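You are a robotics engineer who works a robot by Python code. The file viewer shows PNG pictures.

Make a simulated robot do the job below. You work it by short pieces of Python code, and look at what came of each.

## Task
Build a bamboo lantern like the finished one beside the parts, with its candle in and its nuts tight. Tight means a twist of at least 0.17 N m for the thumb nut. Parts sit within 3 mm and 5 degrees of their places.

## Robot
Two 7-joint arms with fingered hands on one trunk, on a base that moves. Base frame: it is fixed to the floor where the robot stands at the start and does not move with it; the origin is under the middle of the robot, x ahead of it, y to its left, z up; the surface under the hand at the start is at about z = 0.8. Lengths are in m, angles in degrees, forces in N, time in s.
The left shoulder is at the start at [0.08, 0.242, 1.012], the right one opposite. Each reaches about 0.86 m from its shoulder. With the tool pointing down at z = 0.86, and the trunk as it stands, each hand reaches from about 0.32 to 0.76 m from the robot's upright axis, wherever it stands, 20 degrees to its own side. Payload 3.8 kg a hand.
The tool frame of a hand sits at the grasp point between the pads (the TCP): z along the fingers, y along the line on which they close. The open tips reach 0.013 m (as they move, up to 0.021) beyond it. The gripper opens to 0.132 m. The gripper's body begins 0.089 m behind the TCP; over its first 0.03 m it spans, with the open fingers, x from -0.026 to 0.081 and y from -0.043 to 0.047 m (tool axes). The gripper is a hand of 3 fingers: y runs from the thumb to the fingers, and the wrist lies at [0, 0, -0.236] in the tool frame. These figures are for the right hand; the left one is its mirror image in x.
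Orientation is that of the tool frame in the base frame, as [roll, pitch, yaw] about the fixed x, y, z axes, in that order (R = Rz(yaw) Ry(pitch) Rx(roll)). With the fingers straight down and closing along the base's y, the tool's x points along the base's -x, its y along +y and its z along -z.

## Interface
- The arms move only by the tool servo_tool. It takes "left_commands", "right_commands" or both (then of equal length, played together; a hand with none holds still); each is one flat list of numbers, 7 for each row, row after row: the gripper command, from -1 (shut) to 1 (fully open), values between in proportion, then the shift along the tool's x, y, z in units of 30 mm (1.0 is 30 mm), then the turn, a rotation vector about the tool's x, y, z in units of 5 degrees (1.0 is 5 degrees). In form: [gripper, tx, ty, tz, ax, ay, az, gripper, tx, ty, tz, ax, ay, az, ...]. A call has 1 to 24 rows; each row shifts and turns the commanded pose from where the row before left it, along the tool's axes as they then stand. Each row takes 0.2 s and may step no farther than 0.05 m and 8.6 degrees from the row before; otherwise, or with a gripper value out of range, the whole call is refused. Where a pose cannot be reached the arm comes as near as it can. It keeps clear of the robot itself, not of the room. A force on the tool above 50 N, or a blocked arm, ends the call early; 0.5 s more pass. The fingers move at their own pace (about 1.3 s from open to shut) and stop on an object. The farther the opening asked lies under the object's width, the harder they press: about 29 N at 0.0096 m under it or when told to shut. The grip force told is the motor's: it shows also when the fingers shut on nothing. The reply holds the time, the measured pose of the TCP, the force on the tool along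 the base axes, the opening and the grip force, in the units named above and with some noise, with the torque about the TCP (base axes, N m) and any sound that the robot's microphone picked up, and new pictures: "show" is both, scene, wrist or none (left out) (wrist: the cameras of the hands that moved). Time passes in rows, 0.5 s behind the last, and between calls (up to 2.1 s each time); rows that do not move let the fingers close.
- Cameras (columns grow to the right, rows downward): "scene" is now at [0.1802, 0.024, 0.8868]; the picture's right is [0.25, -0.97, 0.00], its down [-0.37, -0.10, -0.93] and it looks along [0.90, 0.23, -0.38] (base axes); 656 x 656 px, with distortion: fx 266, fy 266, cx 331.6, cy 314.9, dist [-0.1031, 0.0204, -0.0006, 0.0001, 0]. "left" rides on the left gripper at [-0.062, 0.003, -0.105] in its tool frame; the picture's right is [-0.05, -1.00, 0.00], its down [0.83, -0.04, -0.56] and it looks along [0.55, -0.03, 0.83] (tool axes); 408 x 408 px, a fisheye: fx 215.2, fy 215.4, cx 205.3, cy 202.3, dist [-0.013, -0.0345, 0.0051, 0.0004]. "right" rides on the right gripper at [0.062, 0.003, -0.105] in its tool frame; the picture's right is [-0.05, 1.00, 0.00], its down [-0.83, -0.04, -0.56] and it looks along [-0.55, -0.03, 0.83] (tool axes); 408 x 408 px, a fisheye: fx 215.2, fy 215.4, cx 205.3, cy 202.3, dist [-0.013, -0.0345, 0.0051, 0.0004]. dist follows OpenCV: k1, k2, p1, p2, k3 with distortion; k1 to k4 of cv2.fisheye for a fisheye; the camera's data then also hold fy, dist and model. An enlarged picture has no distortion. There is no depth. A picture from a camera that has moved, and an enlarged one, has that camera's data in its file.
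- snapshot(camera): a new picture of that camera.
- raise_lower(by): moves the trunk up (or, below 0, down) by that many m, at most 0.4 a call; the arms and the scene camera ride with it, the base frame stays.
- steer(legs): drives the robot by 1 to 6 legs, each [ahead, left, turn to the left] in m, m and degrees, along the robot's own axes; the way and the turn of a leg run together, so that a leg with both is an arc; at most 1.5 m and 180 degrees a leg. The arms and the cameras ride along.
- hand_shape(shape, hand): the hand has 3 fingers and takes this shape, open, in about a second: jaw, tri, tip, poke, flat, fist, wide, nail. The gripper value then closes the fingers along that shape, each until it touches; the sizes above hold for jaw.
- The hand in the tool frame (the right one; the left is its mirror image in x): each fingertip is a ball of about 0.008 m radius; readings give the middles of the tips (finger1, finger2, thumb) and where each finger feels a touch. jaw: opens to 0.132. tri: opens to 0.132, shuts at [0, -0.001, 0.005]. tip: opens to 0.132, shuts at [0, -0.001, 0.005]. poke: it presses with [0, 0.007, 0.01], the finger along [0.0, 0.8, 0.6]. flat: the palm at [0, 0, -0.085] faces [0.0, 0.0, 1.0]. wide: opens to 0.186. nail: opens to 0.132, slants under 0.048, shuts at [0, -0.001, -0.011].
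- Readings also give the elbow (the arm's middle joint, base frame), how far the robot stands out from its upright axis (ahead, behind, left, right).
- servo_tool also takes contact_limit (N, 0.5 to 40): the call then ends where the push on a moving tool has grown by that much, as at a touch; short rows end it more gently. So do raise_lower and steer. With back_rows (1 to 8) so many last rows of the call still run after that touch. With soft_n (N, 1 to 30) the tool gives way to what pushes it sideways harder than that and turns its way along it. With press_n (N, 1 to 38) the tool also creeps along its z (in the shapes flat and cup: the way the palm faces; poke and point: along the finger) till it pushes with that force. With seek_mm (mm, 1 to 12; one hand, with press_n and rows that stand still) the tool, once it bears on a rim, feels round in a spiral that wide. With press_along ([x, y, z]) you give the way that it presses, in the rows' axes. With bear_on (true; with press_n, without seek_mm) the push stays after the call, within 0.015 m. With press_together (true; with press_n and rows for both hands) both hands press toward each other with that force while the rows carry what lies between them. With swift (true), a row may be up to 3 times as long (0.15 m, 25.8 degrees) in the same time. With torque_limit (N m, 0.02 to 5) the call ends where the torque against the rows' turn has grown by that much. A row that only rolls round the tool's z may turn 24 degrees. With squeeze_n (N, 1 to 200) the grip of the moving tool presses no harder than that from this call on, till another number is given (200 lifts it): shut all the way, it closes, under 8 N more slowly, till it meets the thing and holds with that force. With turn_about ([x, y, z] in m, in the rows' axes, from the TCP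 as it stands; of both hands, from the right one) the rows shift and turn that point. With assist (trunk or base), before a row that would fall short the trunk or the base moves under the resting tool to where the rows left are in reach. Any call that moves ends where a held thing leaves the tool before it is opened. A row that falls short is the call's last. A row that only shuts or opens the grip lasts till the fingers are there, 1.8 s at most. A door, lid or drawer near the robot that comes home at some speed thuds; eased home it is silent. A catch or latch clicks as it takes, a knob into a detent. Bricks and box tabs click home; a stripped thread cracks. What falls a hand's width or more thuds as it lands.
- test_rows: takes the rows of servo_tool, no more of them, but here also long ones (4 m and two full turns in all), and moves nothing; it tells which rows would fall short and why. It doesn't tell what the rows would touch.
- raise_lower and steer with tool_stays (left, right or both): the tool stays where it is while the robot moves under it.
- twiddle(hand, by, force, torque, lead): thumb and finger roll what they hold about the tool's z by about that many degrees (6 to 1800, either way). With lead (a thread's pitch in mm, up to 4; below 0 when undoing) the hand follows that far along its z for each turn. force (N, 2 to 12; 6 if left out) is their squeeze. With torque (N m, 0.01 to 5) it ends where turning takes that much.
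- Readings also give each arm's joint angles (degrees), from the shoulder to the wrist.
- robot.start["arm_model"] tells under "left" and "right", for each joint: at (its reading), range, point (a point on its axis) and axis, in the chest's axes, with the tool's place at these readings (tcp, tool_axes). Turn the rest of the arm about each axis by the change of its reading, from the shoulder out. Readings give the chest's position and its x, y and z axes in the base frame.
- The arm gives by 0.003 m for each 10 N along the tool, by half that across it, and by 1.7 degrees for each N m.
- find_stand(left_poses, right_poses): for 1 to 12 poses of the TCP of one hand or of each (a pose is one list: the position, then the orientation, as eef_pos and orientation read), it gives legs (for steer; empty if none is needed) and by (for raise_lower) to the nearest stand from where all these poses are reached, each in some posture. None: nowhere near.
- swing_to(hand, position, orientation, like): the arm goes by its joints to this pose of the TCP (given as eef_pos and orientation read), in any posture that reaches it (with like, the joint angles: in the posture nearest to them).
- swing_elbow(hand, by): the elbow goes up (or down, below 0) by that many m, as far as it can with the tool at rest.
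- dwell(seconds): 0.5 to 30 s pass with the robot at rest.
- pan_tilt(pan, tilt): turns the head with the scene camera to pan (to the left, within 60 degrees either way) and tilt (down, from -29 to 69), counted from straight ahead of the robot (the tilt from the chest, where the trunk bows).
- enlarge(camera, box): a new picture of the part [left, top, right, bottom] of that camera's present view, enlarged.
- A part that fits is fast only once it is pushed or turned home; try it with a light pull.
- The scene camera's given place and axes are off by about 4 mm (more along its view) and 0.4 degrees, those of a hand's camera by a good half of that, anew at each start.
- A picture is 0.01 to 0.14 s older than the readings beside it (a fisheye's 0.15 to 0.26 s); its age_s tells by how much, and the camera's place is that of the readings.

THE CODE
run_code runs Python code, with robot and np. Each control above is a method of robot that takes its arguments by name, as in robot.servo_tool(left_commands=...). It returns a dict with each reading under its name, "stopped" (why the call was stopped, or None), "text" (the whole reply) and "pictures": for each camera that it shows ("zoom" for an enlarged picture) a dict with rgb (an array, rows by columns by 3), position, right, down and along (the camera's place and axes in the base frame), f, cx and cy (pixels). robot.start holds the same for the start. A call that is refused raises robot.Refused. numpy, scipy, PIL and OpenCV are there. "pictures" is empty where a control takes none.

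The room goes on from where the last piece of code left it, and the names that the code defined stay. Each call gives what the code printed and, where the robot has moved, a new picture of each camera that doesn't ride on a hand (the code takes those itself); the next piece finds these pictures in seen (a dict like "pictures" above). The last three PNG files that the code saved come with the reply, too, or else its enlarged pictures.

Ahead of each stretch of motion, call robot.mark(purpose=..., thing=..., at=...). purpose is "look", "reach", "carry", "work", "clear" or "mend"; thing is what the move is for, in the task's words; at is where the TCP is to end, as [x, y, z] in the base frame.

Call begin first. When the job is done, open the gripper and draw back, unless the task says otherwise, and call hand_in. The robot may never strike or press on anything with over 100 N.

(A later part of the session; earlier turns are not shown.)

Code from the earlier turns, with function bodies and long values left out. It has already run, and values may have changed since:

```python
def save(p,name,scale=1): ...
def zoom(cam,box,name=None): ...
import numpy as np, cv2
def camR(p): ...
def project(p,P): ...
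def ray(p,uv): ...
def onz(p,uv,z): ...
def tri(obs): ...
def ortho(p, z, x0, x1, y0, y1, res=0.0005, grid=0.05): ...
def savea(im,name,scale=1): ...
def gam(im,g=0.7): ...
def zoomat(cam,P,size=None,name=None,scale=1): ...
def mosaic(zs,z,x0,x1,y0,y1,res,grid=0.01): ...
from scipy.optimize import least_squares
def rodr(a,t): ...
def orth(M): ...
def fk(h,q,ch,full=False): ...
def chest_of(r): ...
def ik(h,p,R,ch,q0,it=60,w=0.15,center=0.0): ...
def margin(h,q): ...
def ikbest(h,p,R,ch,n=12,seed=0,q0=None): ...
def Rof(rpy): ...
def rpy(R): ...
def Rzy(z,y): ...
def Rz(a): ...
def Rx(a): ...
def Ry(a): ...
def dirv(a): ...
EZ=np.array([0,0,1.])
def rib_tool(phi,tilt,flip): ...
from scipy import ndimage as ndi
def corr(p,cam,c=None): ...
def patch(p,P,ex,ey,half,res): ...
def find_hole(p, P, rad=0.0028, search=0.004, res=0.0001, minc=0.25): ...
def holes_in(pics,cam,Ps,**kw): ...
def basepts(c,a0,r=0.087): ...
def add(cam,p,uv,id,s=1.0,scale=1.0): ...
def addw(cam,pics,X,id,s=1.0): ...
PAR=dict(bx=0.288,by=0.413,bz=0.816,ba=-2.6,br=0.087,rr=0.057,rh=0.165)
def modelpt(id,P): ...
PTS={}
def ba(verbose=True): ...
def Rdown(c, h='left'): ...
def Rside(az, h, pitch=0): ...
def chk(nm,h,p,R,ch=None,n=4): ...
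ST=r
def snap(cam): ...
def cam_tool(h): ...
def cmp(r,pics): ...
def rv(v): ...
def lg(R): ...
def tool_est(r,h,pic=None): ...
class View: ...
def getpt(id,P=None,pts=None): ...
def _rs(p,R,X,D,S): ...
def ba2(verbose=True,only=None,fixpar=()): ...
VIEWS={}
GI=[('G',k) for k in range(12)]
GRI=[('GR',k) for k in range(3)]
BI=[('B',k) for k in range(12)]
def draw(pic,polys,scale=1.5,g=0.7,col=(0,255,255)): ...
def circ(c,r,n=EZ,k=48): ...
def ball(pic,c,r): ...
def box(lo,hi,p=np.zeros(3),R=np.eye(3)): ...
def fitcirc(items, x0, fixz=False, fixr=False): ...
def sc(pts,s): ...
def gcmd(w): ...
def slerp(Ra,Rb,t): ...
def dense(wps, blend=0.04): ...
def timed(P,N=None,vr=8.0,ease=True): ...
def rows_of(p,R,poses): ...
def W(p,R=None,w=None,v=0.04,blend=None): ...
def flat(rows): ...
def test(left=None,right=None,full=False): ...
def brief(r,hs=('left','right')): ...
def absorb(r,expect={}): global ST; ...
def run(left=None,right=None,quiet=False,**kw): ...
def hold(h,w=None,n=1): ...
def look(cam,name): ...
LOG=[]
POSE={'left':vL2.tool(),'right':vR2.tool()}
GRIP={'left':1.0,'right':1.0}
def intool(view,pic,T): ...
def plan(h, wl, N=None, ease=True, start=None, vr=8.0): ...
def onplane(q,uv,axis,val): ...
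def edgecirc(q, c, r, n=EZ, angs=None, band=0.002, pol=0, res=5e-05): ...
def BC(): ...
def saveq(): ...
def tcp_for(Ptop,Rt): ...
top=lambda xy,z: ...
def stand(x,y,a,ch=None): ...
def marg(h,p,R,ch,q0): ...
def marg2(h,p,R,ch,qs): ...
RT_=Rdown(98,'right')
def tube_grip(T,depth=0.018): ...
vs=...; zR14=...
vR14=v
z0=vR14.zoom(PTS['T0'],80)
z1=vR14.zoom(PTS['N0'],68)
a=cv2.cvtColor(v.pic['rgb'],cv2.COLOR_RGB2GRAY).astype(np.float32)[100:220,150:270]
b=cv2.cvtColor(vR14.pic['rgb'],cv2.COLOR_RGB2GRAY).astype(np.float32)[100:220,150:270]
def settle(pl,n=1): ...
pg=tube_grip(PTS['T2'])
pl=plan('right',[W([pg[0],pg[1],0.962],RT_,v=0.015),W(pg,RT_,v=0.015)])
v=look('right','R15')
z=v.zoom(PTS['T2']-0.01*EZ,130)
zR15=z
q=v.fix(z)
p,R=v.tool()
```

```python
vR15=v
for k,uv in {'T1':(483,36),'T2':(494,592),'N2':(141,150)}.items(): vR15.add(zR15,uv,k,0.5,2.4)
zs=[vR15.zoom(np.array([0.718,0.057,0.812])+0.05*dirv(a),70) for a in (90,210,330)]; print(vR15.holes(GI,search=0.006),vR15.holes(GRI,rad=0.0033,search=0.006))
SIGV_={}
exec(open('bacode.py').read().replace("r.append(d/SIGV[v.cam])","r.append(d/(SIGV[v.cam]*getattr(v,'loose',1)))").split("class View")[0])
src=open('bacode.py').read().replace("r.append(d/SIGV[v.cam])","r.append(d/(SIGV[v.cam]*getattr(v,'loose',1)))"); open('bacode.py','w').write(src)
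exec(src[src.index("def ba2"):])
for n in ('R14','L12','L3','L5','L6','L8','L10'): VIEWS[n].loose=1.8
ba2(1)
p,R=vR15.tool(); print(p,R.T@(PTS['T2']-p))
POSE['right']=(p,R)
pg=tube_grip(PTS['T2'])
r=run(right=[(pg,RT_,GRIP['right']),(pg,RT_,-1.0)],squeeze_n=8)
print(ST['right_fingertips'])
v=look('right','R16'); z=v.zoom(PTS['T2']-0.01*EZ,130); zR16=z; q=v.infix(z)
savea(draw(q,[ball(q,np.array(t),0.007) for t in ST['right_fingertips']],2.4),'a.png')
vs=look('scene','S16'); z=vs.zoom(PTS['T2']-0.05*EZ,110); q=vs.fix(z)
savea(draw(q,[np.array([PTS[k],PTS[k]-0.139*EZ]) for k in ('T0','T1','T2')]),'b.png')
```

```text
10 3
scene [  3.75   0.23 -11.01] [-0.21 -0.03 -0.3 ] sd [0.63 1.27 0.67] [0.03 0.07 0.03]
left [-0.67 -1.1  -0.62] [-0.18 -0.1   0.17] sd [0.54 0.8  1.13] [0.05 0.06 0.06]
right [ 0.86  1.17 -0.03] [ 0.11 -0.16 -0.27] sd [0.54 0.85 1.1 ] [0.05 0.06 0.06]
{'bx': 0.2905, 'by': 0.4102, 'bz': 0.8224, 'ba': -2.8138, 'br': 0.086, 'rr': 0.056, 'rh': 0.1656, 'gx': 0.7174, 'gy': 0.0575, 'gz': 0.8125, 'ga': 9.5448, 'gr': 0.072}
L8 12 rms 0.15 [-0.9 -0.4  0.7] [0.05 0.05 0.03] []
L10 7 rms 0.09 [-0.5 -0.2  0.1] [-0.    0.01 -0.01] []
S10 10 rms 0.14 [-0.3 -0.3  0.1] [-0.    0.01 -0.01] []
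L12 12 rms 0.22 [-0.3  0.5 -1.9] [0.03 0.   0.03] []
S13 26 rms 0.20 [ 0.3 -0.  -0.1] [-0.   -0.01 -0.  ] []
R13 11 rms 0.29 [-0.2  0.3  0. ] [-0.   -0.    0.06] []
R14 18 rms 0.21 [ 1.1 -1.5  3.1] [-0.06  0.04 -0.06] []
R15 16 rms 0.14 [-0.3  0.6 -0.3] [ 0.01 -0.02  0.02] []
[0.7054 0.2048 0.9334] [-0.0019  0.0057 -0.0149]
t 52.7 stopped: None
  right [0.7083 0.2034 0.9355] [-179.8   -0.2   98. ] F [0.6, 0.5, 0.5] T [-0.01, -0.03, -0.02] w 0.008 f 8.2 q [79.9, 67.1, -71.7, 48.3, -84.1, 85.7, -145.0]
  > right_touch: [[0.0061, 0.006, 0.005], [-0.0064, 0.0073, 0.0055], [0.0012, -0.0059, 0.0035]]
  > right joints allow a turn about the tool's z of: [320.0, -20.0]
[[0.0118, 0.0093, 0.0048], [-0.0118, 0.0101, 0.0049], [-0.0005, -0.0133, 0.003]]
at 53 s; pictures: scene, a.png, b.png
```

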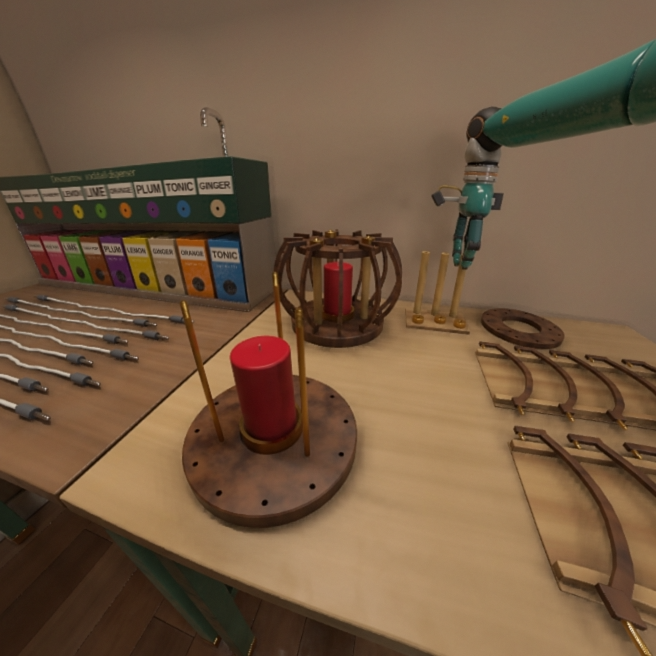

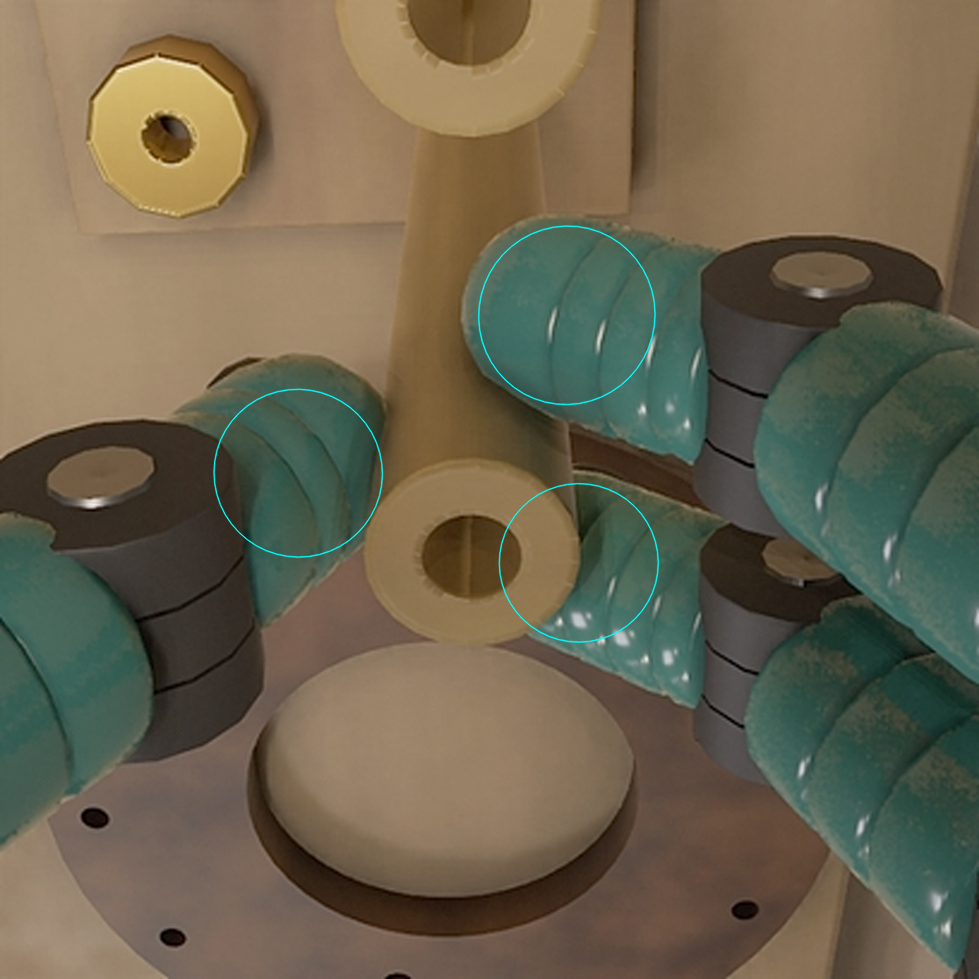

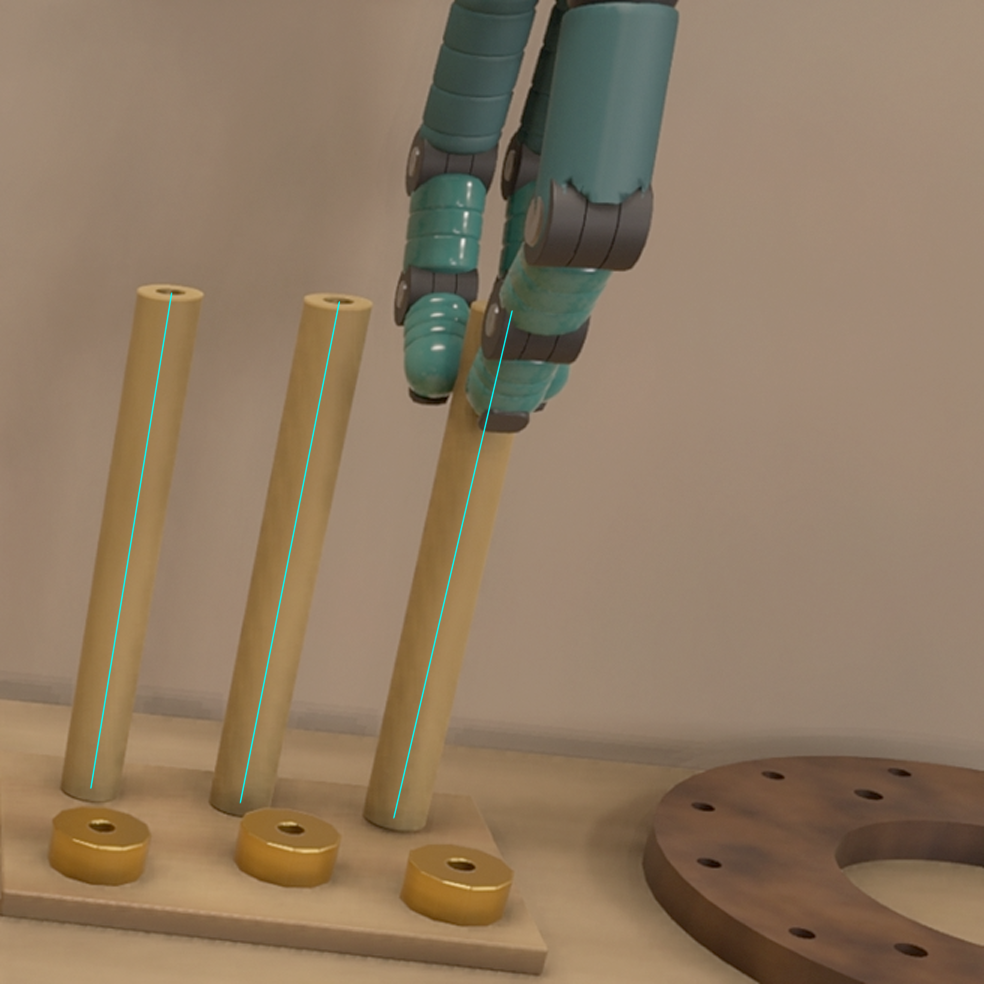

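```python
TL=0.1395; TR=0.0078
def cyl_edges(q,A,B,r,ts,band=0.003,res=0.00005):
    g=ndi.gaussian_filter(q['rgb'].astype(np.float32),(0.7,0.7,0)); out=[]; ax=(B-A)/np.linalg.norm(B-A)
    for t in ts:
        P=A+(B-A)*t; n=np.cross(ax,P-q['position']); n/=np.linalg.norm(n)
        for sg in (-1,1):
            s=np.arange(-band,band,res); pr=0; ok=True
            for dl in (-0.001,0,0.001):
                uv=project(q,P+dl*ax+(sg*r+s)[:,None]*n)
                if not np.isfinite(uv).all() or uv.min()<1 or uv.max()>g.shape[0]-2: ok=False; break
                pr=pr+np.stack([ndi.map_coordinates(g[...,k],[uv[:,1],uv[:,0]],order=1) for k in range(3)],1)
            if not ok: continue
            gr=np.linalg.norm(np.gradient(pr,axis=0),axis=1); k=gr.argmax()
            if 1<k<len(s)-2:
                X=P+(sg*r+s[k])*n; d=X-q['position']; out.append((q['position'],d/np.linalg.norm(d),sg))
    return out
def fit_cyl(items,A,B,r,bands=(0.004,0.0015,0.0008),prior=0.004):
    A0,B0=A.copy(),B.copy()
    for band in bands:
        E=[e for q,ts in items for e in cyl_edges(q,A,B,r,ts,band)]
        O=np.array([e[0] for e in E]); D=np.array([e[1] for e in E]); S=np.array([e[2] for e in E])
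        def res(x):
            a=A0+np.r_[x[:2],0]; b=B0+np.r_[x[2:],0]; n=np.cross(b-a,D); n/=np.linalg.norm(n,axis=1,keepdims=True)
            return np.r_[(((O-a)*n).sum(1)-S*r)/0.00015,x/prior]
        f=least_squares(res,np.r_[(A-A0)[:2],(B-B0)[:2]],loss='cauchy',x_scale=0.001); A=A0+np.r_[f.x[:2],0]; B=B0+np.r_[f.x[2:],0]
    return A,B,len(E),float(np.median(np.abs(f.fun[:-4]))*0.15)
def cyl_lines(q,A,B,r):
    n=np.cross(B-A,A-q['position']); n/=np.linalg.norm(n)
    return [np.linspace(A+s*r*n,B+s*r*n,8) for s in (-1,1)]+[circ(A,r,B-A),circ(B,r,B-A)]
def carry_tube(T,k,c):
    p,R=POSE['right']; top_t=np.array([0,0.002,-0.0128]); bot_t=top_t+[0,0,TL]
    R2=Rdown(c,'right'); tip=getpt(('RT',k)); pe=tip+0.008*EZ-R2@bot_t
    pl=plan('right',[W(p+0.035*EZ,v=0.025,blend=0.02),W([0.58,0.21,1.06],blend=0.08),W([0.42,0.30,1.145],R2,blend=0.08),W(pe+0.014*EZ,blend=0.012),W(pe,v=0.012)])
    return settle(pl,2),top_t,bot_t
pl,top_t,bot_t=carry_tube('T2',0,122)
print(np.array([a+b@bot_t for a,b,g in pl]).round(3))
def look_tube(k,name,top_t,bot_t):
    tip=getpt(('RT',k))
    v=look('right','R'+name); zs=[v.zoom(BC()+0.06*dirv(a),70) for a in (0,90,180,270)]; n1=v.holes(BI,search=0.006)
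    vs=look('scene','S'+name); zs=[vs.zoom(BC()+0.07*dirv(a)) for a in (0,120,180,240,300)]; n2=vs.holes(BI)
    v.loose=1.5; ba2(0)
    p,R=v.tool(); A=p+R@top_t; B=p+R@bot_t
    zh=v.zoom(B+0.045*EZ,70); zs1=vs.zoom(B+0.005*EZ,110); zs2=vs.zoom(B+0.065*EZ,150)
    qh,q1,q2=v.fix(zh),vs.fix(zs1),vs.fix(zs2)
    A,B,n,e=fit_cyl([(qh,np.linspace(0.4,0.97,20)),(q1,np.linspace(0.75,0.97,12)),(q2,np.linspace(0.25,0.75,12))],A,B,TR)
    ra,rb,n3,e3=fit_cyl([(q1,np.linspace(0.02,0.25,12))],tip,tip-0.1656*EZ,0.0025,bands=(0.0012,0.0006),prior=0.0005)
    print('holes',n1,n2,'fit',n,round(e,3),'foot-tip mm',((B-tip)*1000).round(2),'top-tip',((A-tip)*1000).round(2),'rod seen',((ra-tip)*1000).round(2),'tool-POSE',((p-POSE['right'][0])*1000).round(1))
    savea(np.hstack([draw(qh,cyl_lines(qh,A,B,TR)+[tip],1.6)[:652],draw(q1,cyl_lines(q1,A,B,TR)+[tip],1.0)[:652],draw(q2,cyl_lines(q2,A,B,TR)+[tip],1.0)[:652]]),'a.png')
    return v,A,B
if test(right=pl):
    robot.mark(purpose='carry',thing='bamboo tube',at=list(getpt(('RB',0))+0.127*EZ))
    r=run(right=pl)
    v,A,B=look_tube(0,'17',top_t,bot_t)
```

```text
[[0.71  0.204 0.815]
 [0.709 0.204 0.833]
 [0.688 0.205 0.859]
 [0.656 0.207 0.881]
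 [0.624 0.209 0.903]
 [0.592 0.216 0.924]
 [0.56  0.226 0.944]
 [0.529 0.241 0.961]
 [0.498 0.258 0.978]
 [0.467 0.276 0.994]
 [0.438 0.298 1.006]
 [0.411 0.325 1.013]
 [0.387 0.356 1.014]
 [0.366 0.389 1.012]
 [0.346 0.42  1.009]
 [0.345 0.422 0.999]
 [0.345 0.422 0.996]
 [0.345 0.422 0.996]
 [0.345 0.422 0.996]]
rows 19 | every row is in reach
t 56.6 stopped: None
  right [0.343  0.4208 1.1229] [180.    0.1 121.8] F [-0.2, -0.5, -0.8] T [-0.02, 0.02, 0.01] w 0.0075 f 8.1 q [108.2, 50.2, -67.3, 93.0, -72.9, 101.4, -97.8]
  > left_mean force: [-0.37, 0.15, 0.23]
  > right_mean force: [-0.18, 0.21, -0.35]
  > right_touch: [[0.0077, 0.0078, 0.0042], [-0.0055, 0.0069, 0.0054], [0.001, -0.0051, 0.0028]]
  > right joints allow a turn about the tool's z of: [300.0, -70.0]
holes 11 9 fit 87 0.084 foot-tip mm [-4.52 -2.57  8.29] top-tip [ -1.04   1.62 147.79] rod seen [ 0.16 -0.41  0.  ] tool-POSE [-0.4 -0.6  0.1]
at 57 s; pictures: scene, a.png
```

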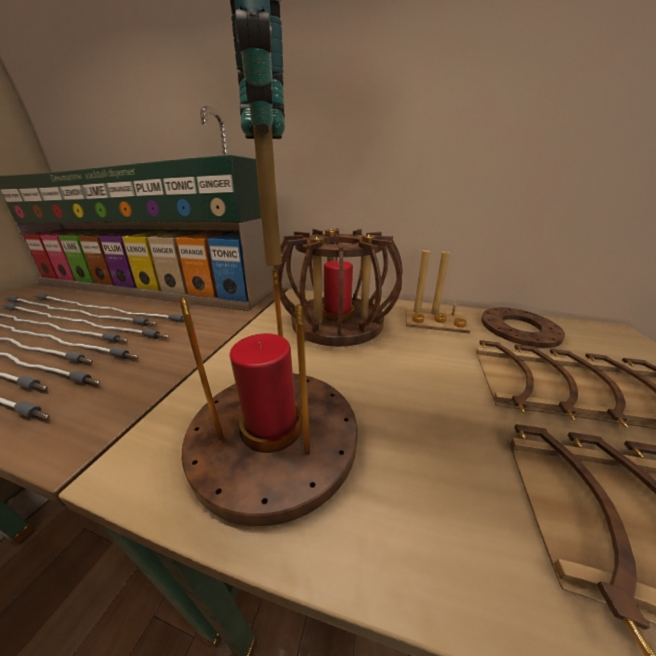

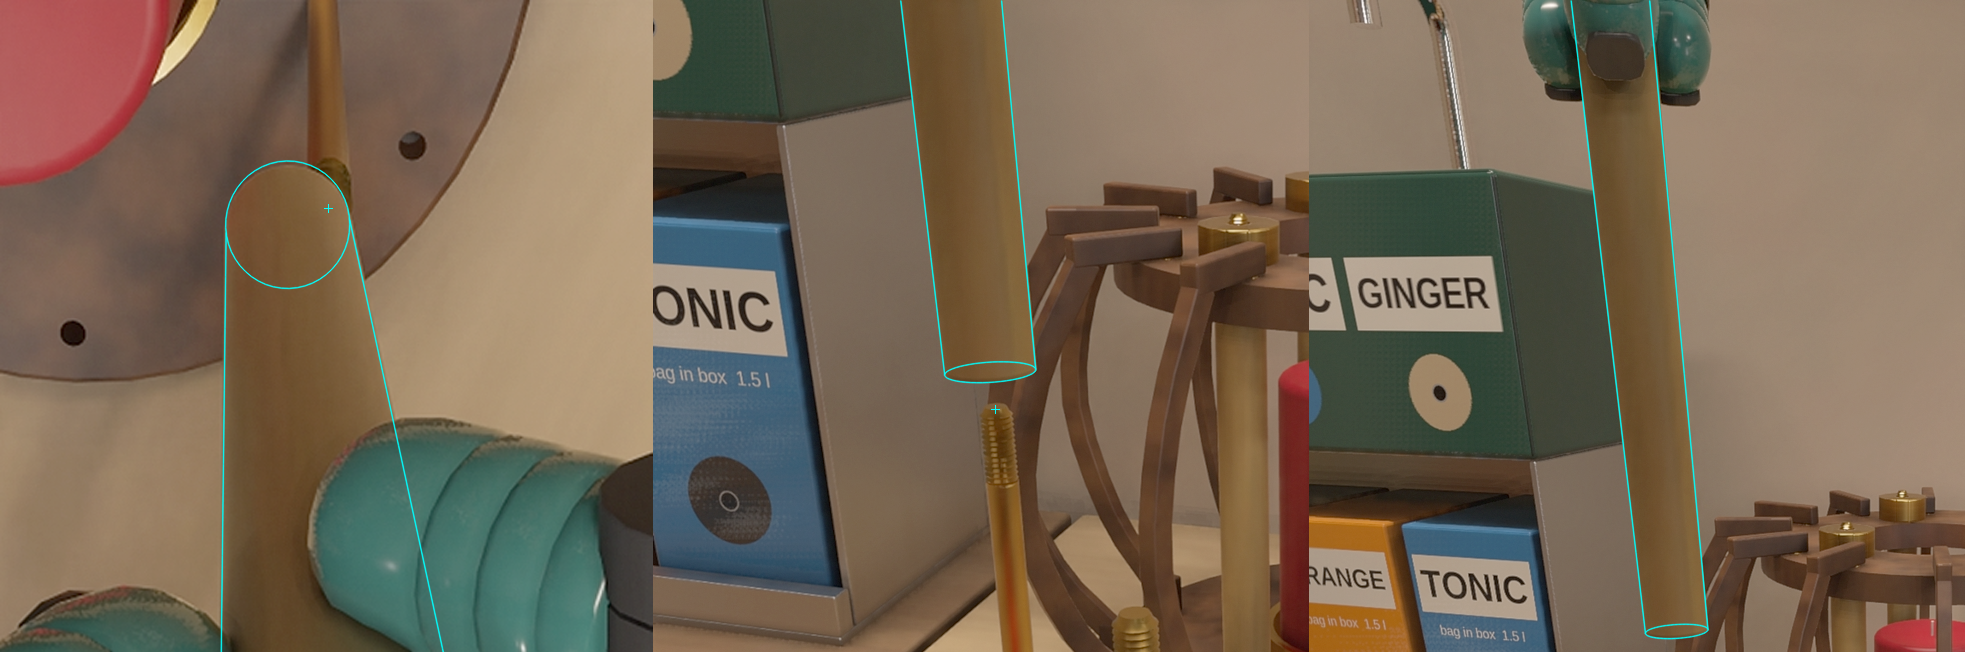

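```python
def align_tube(v,A,B,tip,gap):
    p,R=v.tool(); ax=(A-B)/np.linalg.norm(A-B); w=np.cross(ax,EZ); dR=rv(w/np.linalg.norm(w)*np.arcsin(np.linalg.norm(w)))
    R2=dR@R; bt=R.T@(B-p); tt=R.T@(A-p)
    POSE['right']=(p,R)
    return tip+gap*EZ-R2@bt,R2,tt,bt
tip=getpt(('RT',0))+np.array([0.0001,-0.0002,0])
p2,R2,top_t,bot_t=align_tube(v,A,B,tip,0.003)
r=run(right=settle(plan('right',[W(p2,R2,v=0.01)]),2))
v,A,B=look_tube(0,'18',top_t,bot_t)
vs=VIEWS['S18']; z=vs.zoom([0.70,0.22,0.83],80); savea(draw(vs.fix(z),[np.array([PTS['T2']-0.1395*EZ,PTS['T2']-0.1195*EZ])]+[PTS[k] for k in ('N0','N1','N2')],1.3),'b.png')
```

```text
t 57.5 stopped: None
  right [0.3447 0.419  1.1178] [178.   -0.6 121.7] F [0.2, 0.3, 0.2] T [0.03, 0.01, -0.03] w 0.0075 f 7.5 q [107.4, 51.4, -67.3, 95.6, -74.7, 99.7, -97.1]
  > left_mean force: [-0.04, -0.33, 0.07]
  > right_mean force: [-0.07, -0.16, -0.04]
  > right_touch: [[0.0072, 0.007, 0.0056], [-0.006, 0.0071, 0.0052], [0.0012, -0.0048, 0.0031]]
  > right joints allow a turn about the tool's z of: [280.0, -70.0]
holes 12 9 fit 88 0.097 foot-tip mm [ 2.28 -0.16  2.72] top-tip [  2.86   0.24 142.32] rod seen [ 0.14 -0.46  0.  ] tool-POSE [ 1.9  0.4 -0.4]
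at 58 s; pictures: scene, a.png, b.png
```

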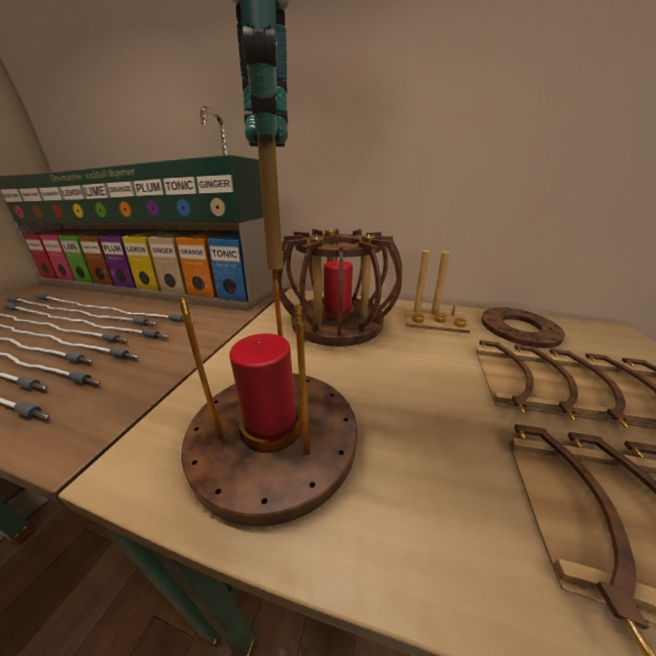

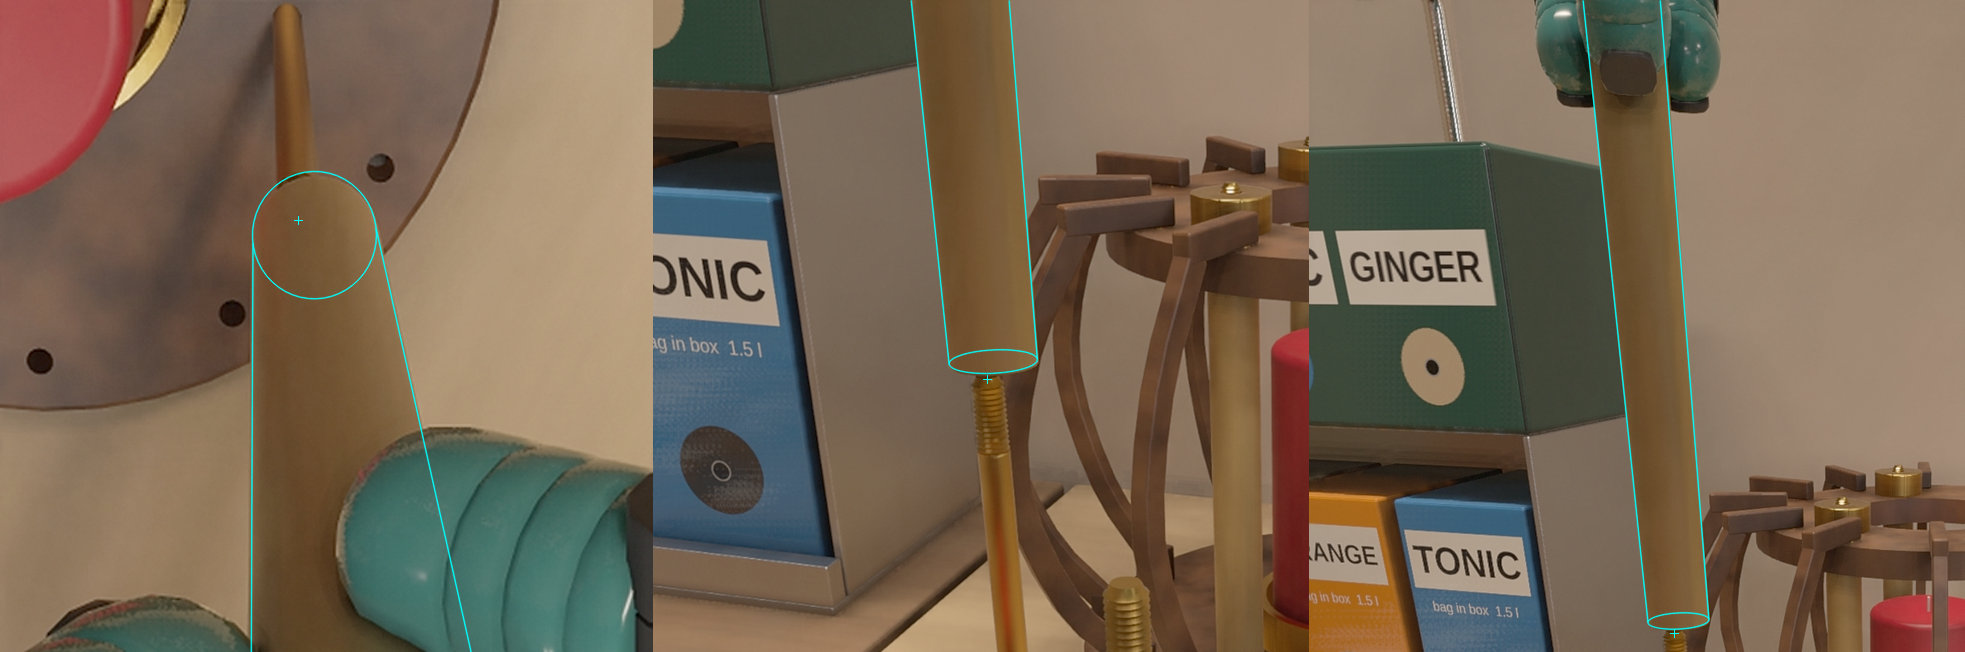

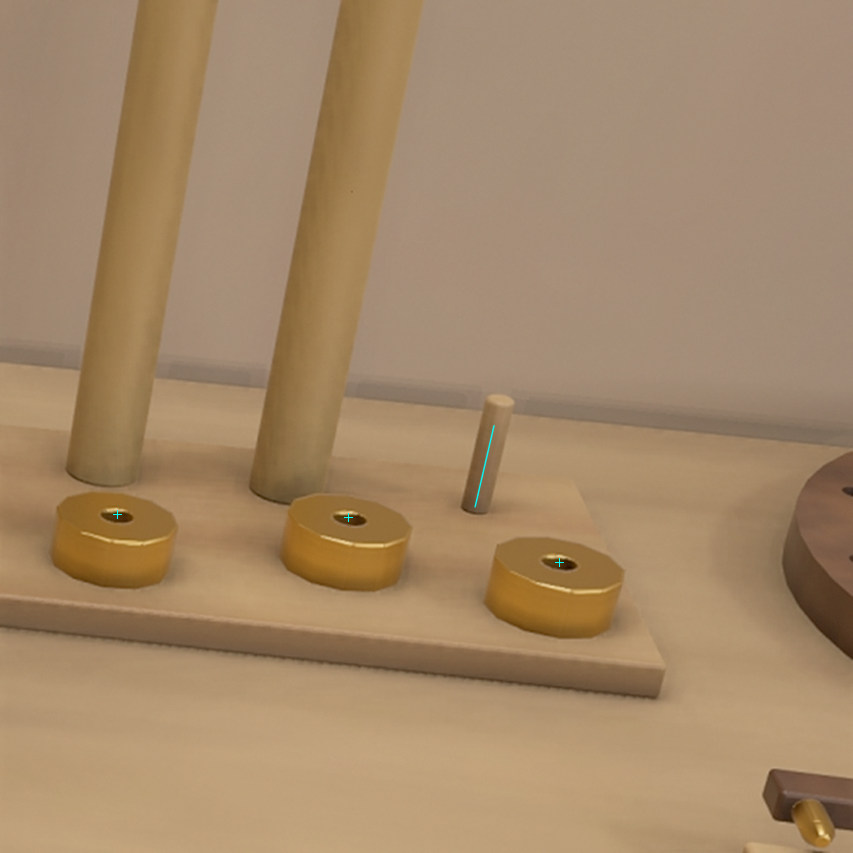

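```python
p,R=v.tool(); POSE['right']=(p,R); bot_t=R.T@(B-p); top_t=R.T@(A-p)
d=(tip-B)*[1,1,0]; print(d)
r=run(right=settle([(p+d,R,GRIP['right'])],2))
v,A,B=look_tube(0,'19',top_t,bot_t)
print('moved',(v.tool()[0]-p)*1000)
for r in LOG[-3:]: print(r['clock'],r['chest position'],np.round(rpy(chest_of(r)[1]),2),r['right_eef_pos'],fk('right',r['right_joint angles'],chest_of(r))[0])
for n in ('S17','S18','S19'): print(VIEWS[n].pose()[0],np.round(rpy(VIEWS[n].pose()[1]),2))
```

```text
[-0.0022 -0.     -0.    ]
t 58.2 stopped: None
  right [0.3442 0.4196 1.1174] [178.   -0.6 121.7] F [-0.3, 0.6, 0.8] T [-0.01, 0.01, -0.02] w 0.0075 f 8.1 q [107.5, 51.2, -67.3, 95.7, -74.7, 99.7, -96.7]
  > left_mean force: [0.06, 0.35, 0.3]
  > right_mean force: [-0.31, -0.08, -0.03]
  > right_touch: [[0.0065, 0.0072, 0.0049], [-0.0058, 0.0068, 0.0041], [0.0018, -0.0055, 0.0026]]
  > right joints allow a turn about the tool's z of: [300.0, -70.0]
holes 12 9 fit 87 0.101 foot-tip mm [0.02 0.59 2.21] top-tip [  0.04   0.64 141.82] rod seen [-0.15  0.25  0.  ] tool-POSE [-0.3  0.8 -0.4]
moved [-2.7031  1.0606 -0.4875]
56.6 [-0.0479, 0.1605, 1.178] [-0.01  9.16 44.85] [0.3417, 0.4208, 1.1227] [0.3422 0.4201 1.124 ]
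57.5 [-0.0478, 0.1603, 1.178] [-0.    9.16 44.85] [0.3463, 0.4193, 1.1185] [0.3454 0.419  1.1175]
58.2 [-0.0478, 0.1602, 1.178] [ 0.    9.15 44.85] [0.344, 0.421, 1.1169] [0.3436 0.4194 1.1176]
[0.1168 0.2717 1.0679] [-116.14   -0.27  -69.03]
[0.117  0.2714 1.0678] [-116.14   -0.25  -69.03]
[0.117  0.2714 1.0679] [-116.14   -0.25  -69.03]
at 58 s; pictures: scene, a.png
```

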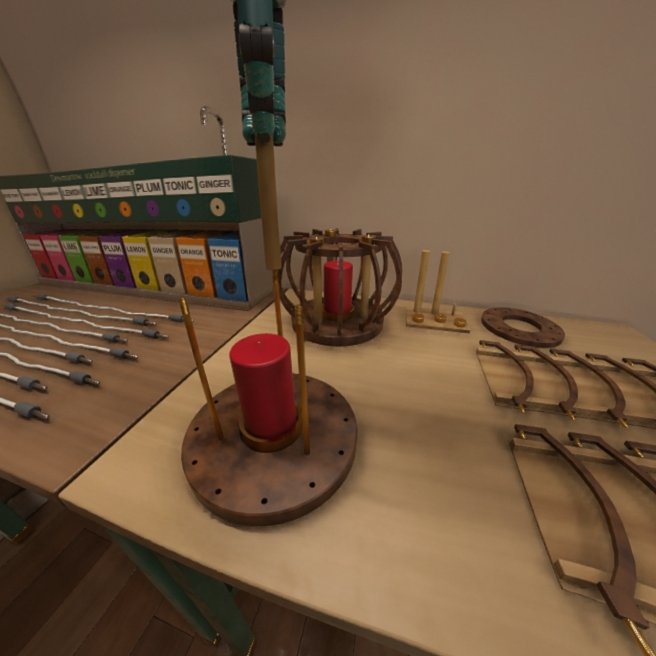

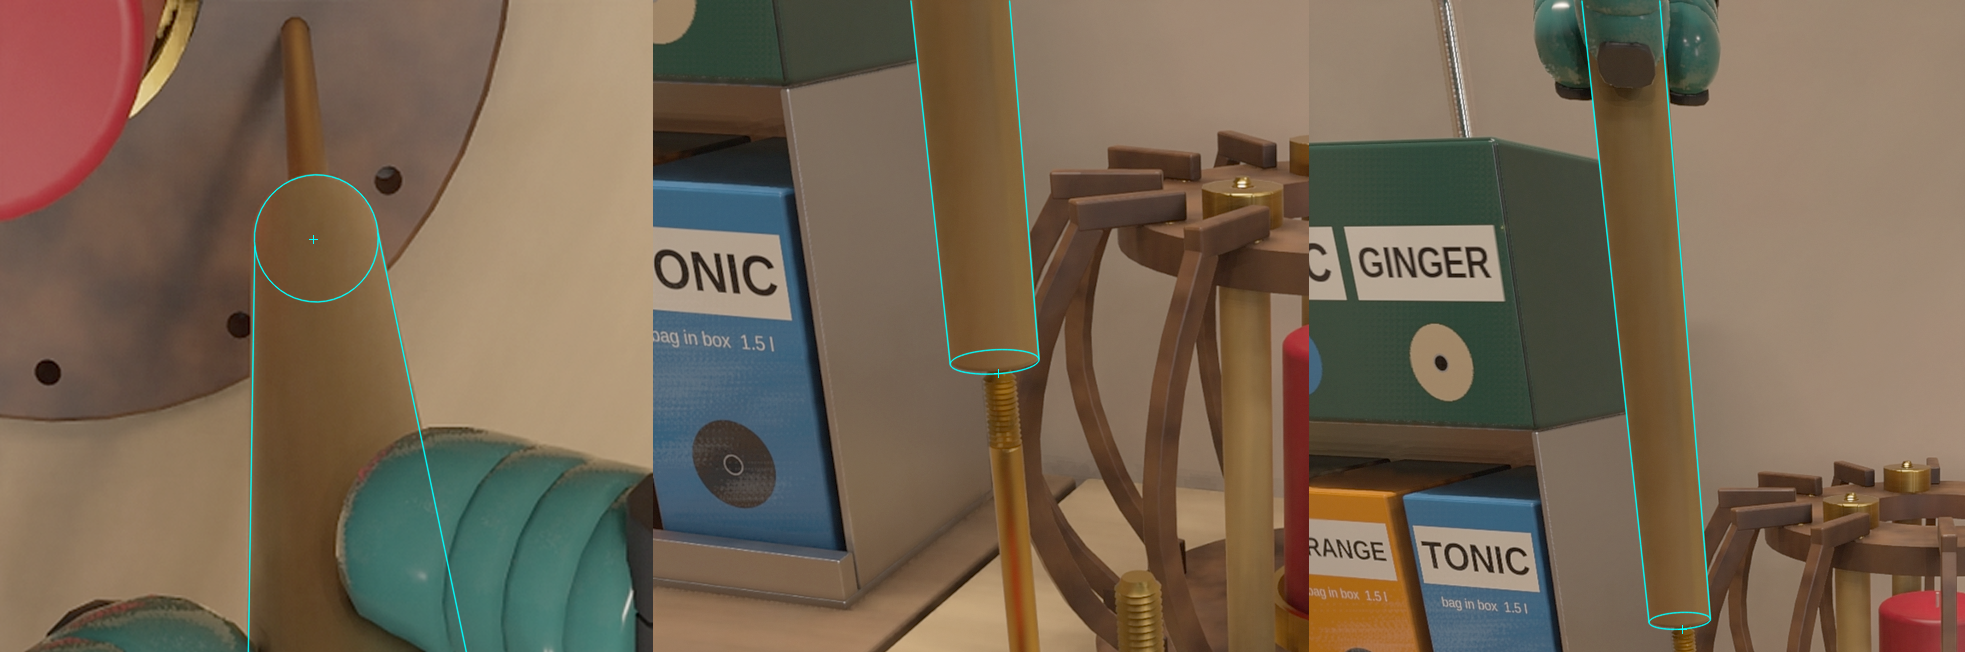

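```python
def slide_tube(v,A,B,k):
    tip=getpt(('RT',k)); p,R=v.tool(); POSE['right']=(p,R); g=GRIP['right']
    d=(tip-B)*[1,1,0]; gap=B[2]-tip[2]
    pl=[(p+d-z*EZ,R,g) for z in (gap*0.4,gap+0.001,gap+0.005,gap+0.010,gap+0.015)]
    r=run(right=pl,contact_limit=2.5)
    if r['stopped']: return False
    pb=p+d-(B[2]-PAR['bz'])*EZ
    r=run(right=plan('right',[W(pb+0.008*EZ,R,v=0.018)]))
    if r['stopped']: return False
    r=run(right=[(pb+z*EZ,R,g) for z in (0.004,0.001,-0.002,-0.004)],contact_limit=3)
    print('end height vs expected',POSE['right'][0][2]-pb[2])
    vs=look('scene','tmp'); z=vs.zoom(getpt(('RB',k))+0.085*EZ,200); savea(gam(z['rgb']),'b.png',1.3)
    return True
print(slide_tube(v,A,B,0))
```

```text
t 59.6 stopped: None
  right [0.3443 0.4195 1.0997] [178.   -0.6 121.7] F [0.6, 0.0, -0.6] T [-0.01, -0.03, 0.01] w 0.0075 f 7.9 q [105.7, 51.4, -67.8, 97.3, -76.0, 98.2, -96.3]
  > right_touch: [[0.0067, 0.0068, 0.0044], [-0.0059, 0.0076, 0.0051], [0.001, -0.0051, 0.0038]]
  > right joints allow a turn about the tool's z of: [300.0, -70.0]
t 61.9 stopped: None
  right [0.3437 0.4202 0.9573] [178.   -0.6 121.7] F [0.4, -0.9, -1.2] T [-0.03, -0.03, -0.01] w 0.0075 f 7.9 q [93.3, 48.9, -75.4, 102.8, -88.9, 85.5, -93.4]
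  > right_touch: [[0.0072, 0.0069, 0.0047], [-0.0066, 0.0068, 0.0053], [0.0009, -0.0047, 0.0027]]
  > right joints allow a turn about the tool's z of: [260.0, -70.0]
t 63.3 stopped: stopped in row 4 (right hand): the force on the tool changed by as much as was asked; the commanded pose now lies on the row's line, as far along as the tool got
  right [0.3428 0.4207 0.9493] [177.9  -0.6 121.8] F [-0.1, -0.4, 1.0] T [-0.01, -0.03, 0.0] w 0.0075 f 8.8 q [92.5, 48.6, -75.8, 102.8, -89.9, 84.8, -93.3]
  > right_touch: [[0.0071, 0.008, 0.0052], [-0.0063, 0.0068, 0.0048], [0.0012, -0.0047, 0.0039]]
  > right joints allow a turn about the tool's z of: [260.0, -70.0]
  > stopped in row 4 (right hand): the force on the tool changed by as much as was asked; the commanded pose now lies on the row's line, as far along as the tool got
end height vs expected 0.00019075410551905314
True
at 63 s; pictures: scene, b.png
```

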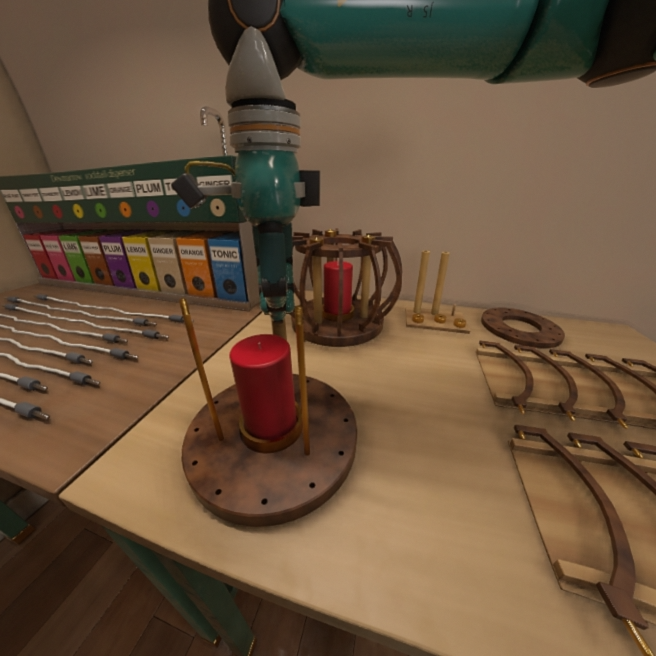

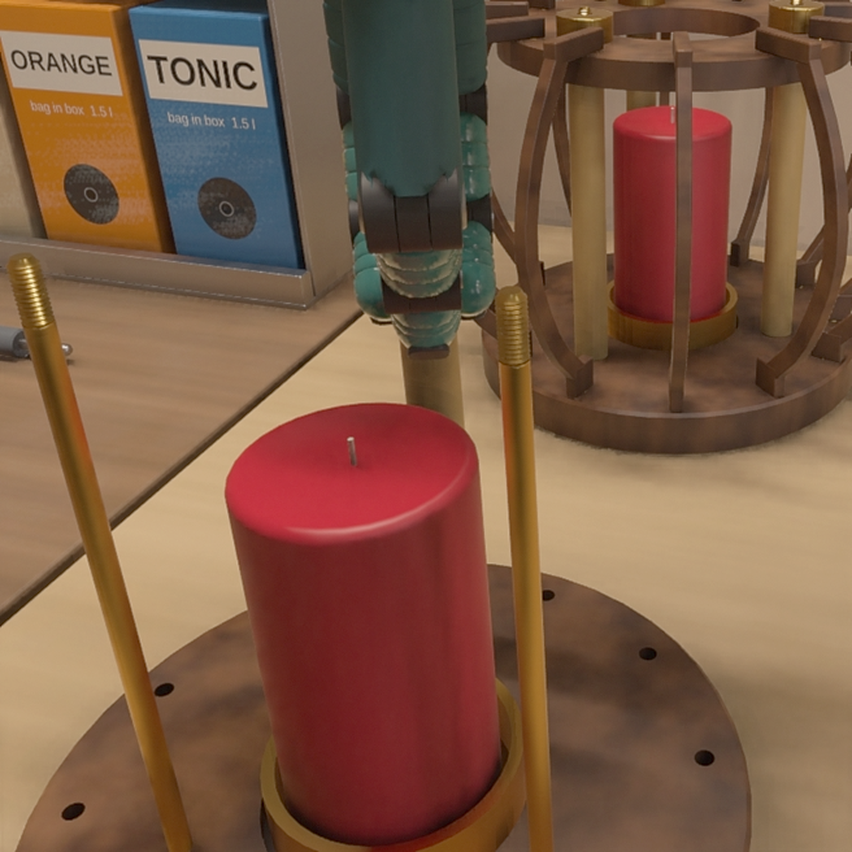

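```python
def fetch_tube(T):
    p,R=POSE['right']; pg=tube_grip(PTS[T])+RT_[:,1]*0.001
    robot.mark(purpose='clear',thing='bamboo tube',at=[p[0],p[1],1.02])
    pl=hold('right',0.04,1)+plan('right',[W([p[0],p[1],1.03],w=0.04,v=0.03,blend=0.02),W([0.47,0.28,1.04],RT_,blend=0.08),W([pg[0],pg[1],1.02],RT_,blend=0.035),W(pg+0.025*EZ,v=0.025),W(pg,v=0.015)])
    pl=settle(pl,2)
    if not test(right=pl): return
    robot.mark(purpose='reach',thing='bamboo tube',at=list(pg))
    r=run(right=pl)
    v=look('right','tmp'); z=v.zoom(PTS[T],100); q=v.infix(z); p,R=POSE['right']
    zt=(p[2]*0.5+v.tool()[0][2]*0.5)-PTS[T][2]
    f=find_hole(q,np.array([0,0.002,zt]),rad=0.0036,search=0.005,minc=0.15); print(f[1:])
    savea(draw(q,[circ(f[4],0.0036),circ(f[4],TR)],2),'a.png')
    return f[4]
Tt=fetch_tube('T1')
```

```text
rows 22 | every row is in reach
t 68.5 stopped: None
  right [0.7045 0.2431 0.9357] [179.9  -0.1  98.2] F [-0.3, -0.9, 0.1] T [0.04, 0.02, 0.02] w 0.0403 f 0.0 q [82.5, 61.6, -71.8, 43.9, -85.7, 86.4, -143.8]
  > left_mean force: [0.01, 0.3, -0.24]
  > right_mean force: [0.3, 0.0, 0.13]
  > right joints allow a turn about the tool's z of: [310.0, -20.0]
(0.8167245388031006, np.float64(0.003706686423885528), np.float64(2.1119314391321688e-05), array([ 0.0009,  0.0016, -0.0128]))
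at 69 s; pictures: scene, a.png
```

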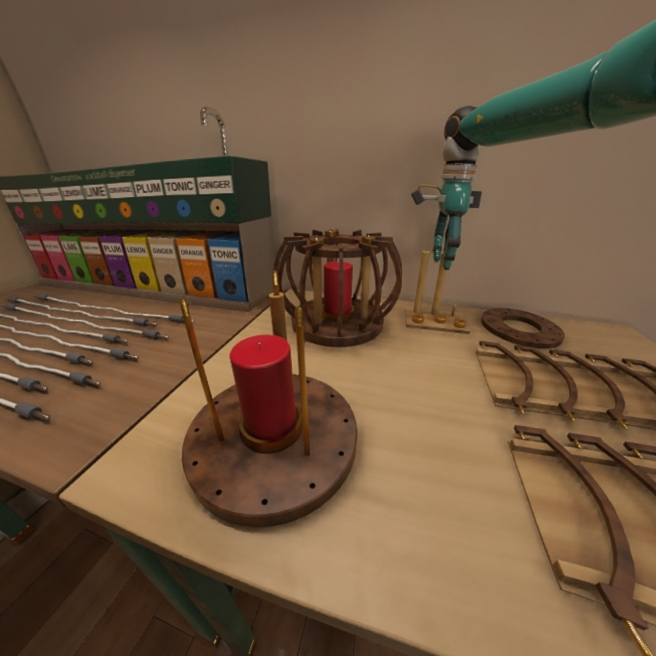

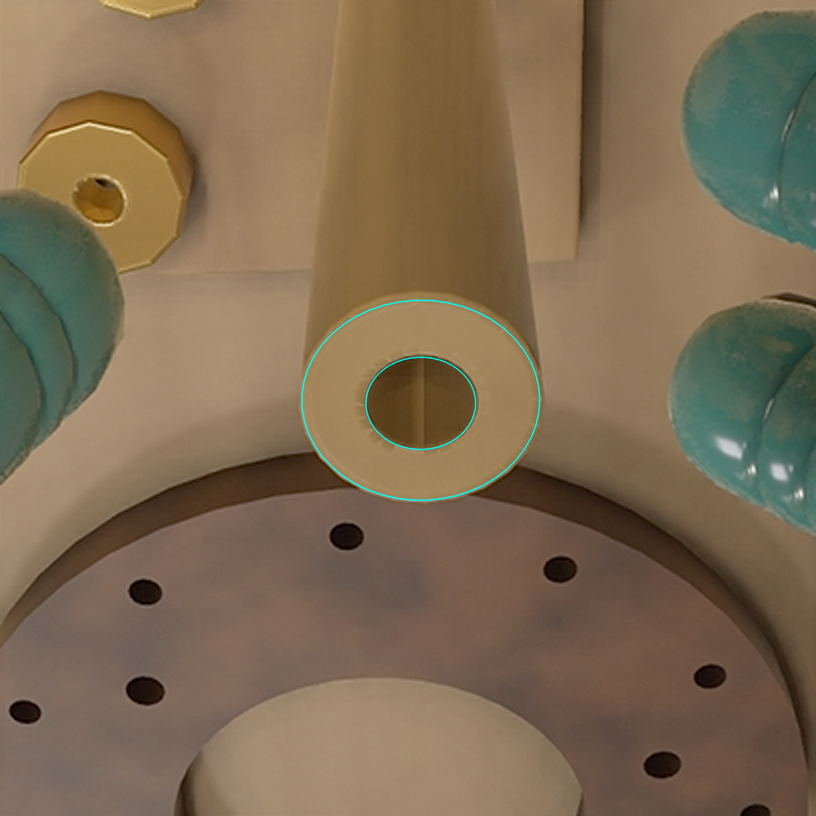

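```python
def carry_tube(Tt,k,c):
    p,R=POSE['right']; pg=p+R@((Tt-[0,0.002,0])*[1,1,0])
    r=run(right=[(pg,R,-1.0)] if np.linalg.norm(pg-p)<0.0012 else [(pg,R,GRIP['right']),(pg,R,-1.0)],squeeze_n=8) if np.linalg.norm(pg-p)>=0.0012 else run(right=[(p,R,-1.0)],squeeze_n=8)
    if not(0.004<r['right_gripper_width']<0.012): print('grip?'); return
    p,R=POSE['right']; top_t=np.array([0,0.002,Tt[2]]); bot_t=top_t+[0,0,TL]
    R2=Rdown(c,'right'); tip=getpt(('RT',k)); pe=tip+0.007*EZ-R2@bot_t
    pl=plan('right',[W(p+0.055*EZ,v=0.025,blend=0.015),W([0.58,0.22,1.08],blend=0.08),W([0.42,0.30,1.15],R2,blend=0.08),W(pe+0.016*EZ,blend=0.012),W(pe,v=0.012)])
    pl=settle(pl,2)
    if not test(right=pl): return
    robot.mark(purpose='carry',thing='bamboo tube',at=list(getpt(('RB',k))+0.127*EZ))
    r=run(right=pl)
    return top_t,bot_t
top_t,bot_t=carry_tube(Tt,1,138)
v,A,B=look_tube(1,'20',top_t,bot_t)
```

```text
t 70.9 stopped: None
  right [0.7047 0.243  0.9355] [179.9  -0.1  98.3] F [1.2, 0.0, 0.2] T [-0.01, -0.02, -0.03] w 0.0074 f 7.7 q [82.4, 61.6, -71.8, 44.0, -85.8, 86.3, -143.7]
  > left_mean force: [0.14, 0.03, 0.08]
  > right_mean force: [0.04, 0.11, -0.09]
  > right_touch: [[0.0062, 0.0039, 0.0045], [-0.0068, 0.007, 0.005], [-0.0015, -0.0058, 0.003]]
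  > right joints allow a turn about the tool's z of: [310.0, -20.0]
rows 22 | every row is in reach
t 75.4 stopped: None
  right [0.2519 0.4513 1.1213] [-179.9    0.1  137.9] F [-0.5, -0.5, -0.5] T [0.0, 0.01, 0.0] w 0.007 f 8.5 q [111.4, 39.1, -67.7, 93.3, -71.8, 99.1, -102.2]
  > left_mean force: [-0.21, -0.04, -0.18]
  > right_mean force: [-0.02, 0.03, 0.16]
  > right_touch: [[0.006, 0.0034, 0.0054], [-0.0077, 0.0066, 0.0048], [0.0006, -0.0069, 0.0041]]
  > right joints allow a turn about the tool's z of: [320.0, -70.0]
holes 8 9 fit 86 0.129 foot-tip mm [-2.7  -2.51  3.89] top-tip [  2.25   3.08 143.39] rod seen [-0.3   0.16  0.  ] tool-POSE [ 1.4  1.5 -2.5]
at 75 s; pictures: scene, a.png
```

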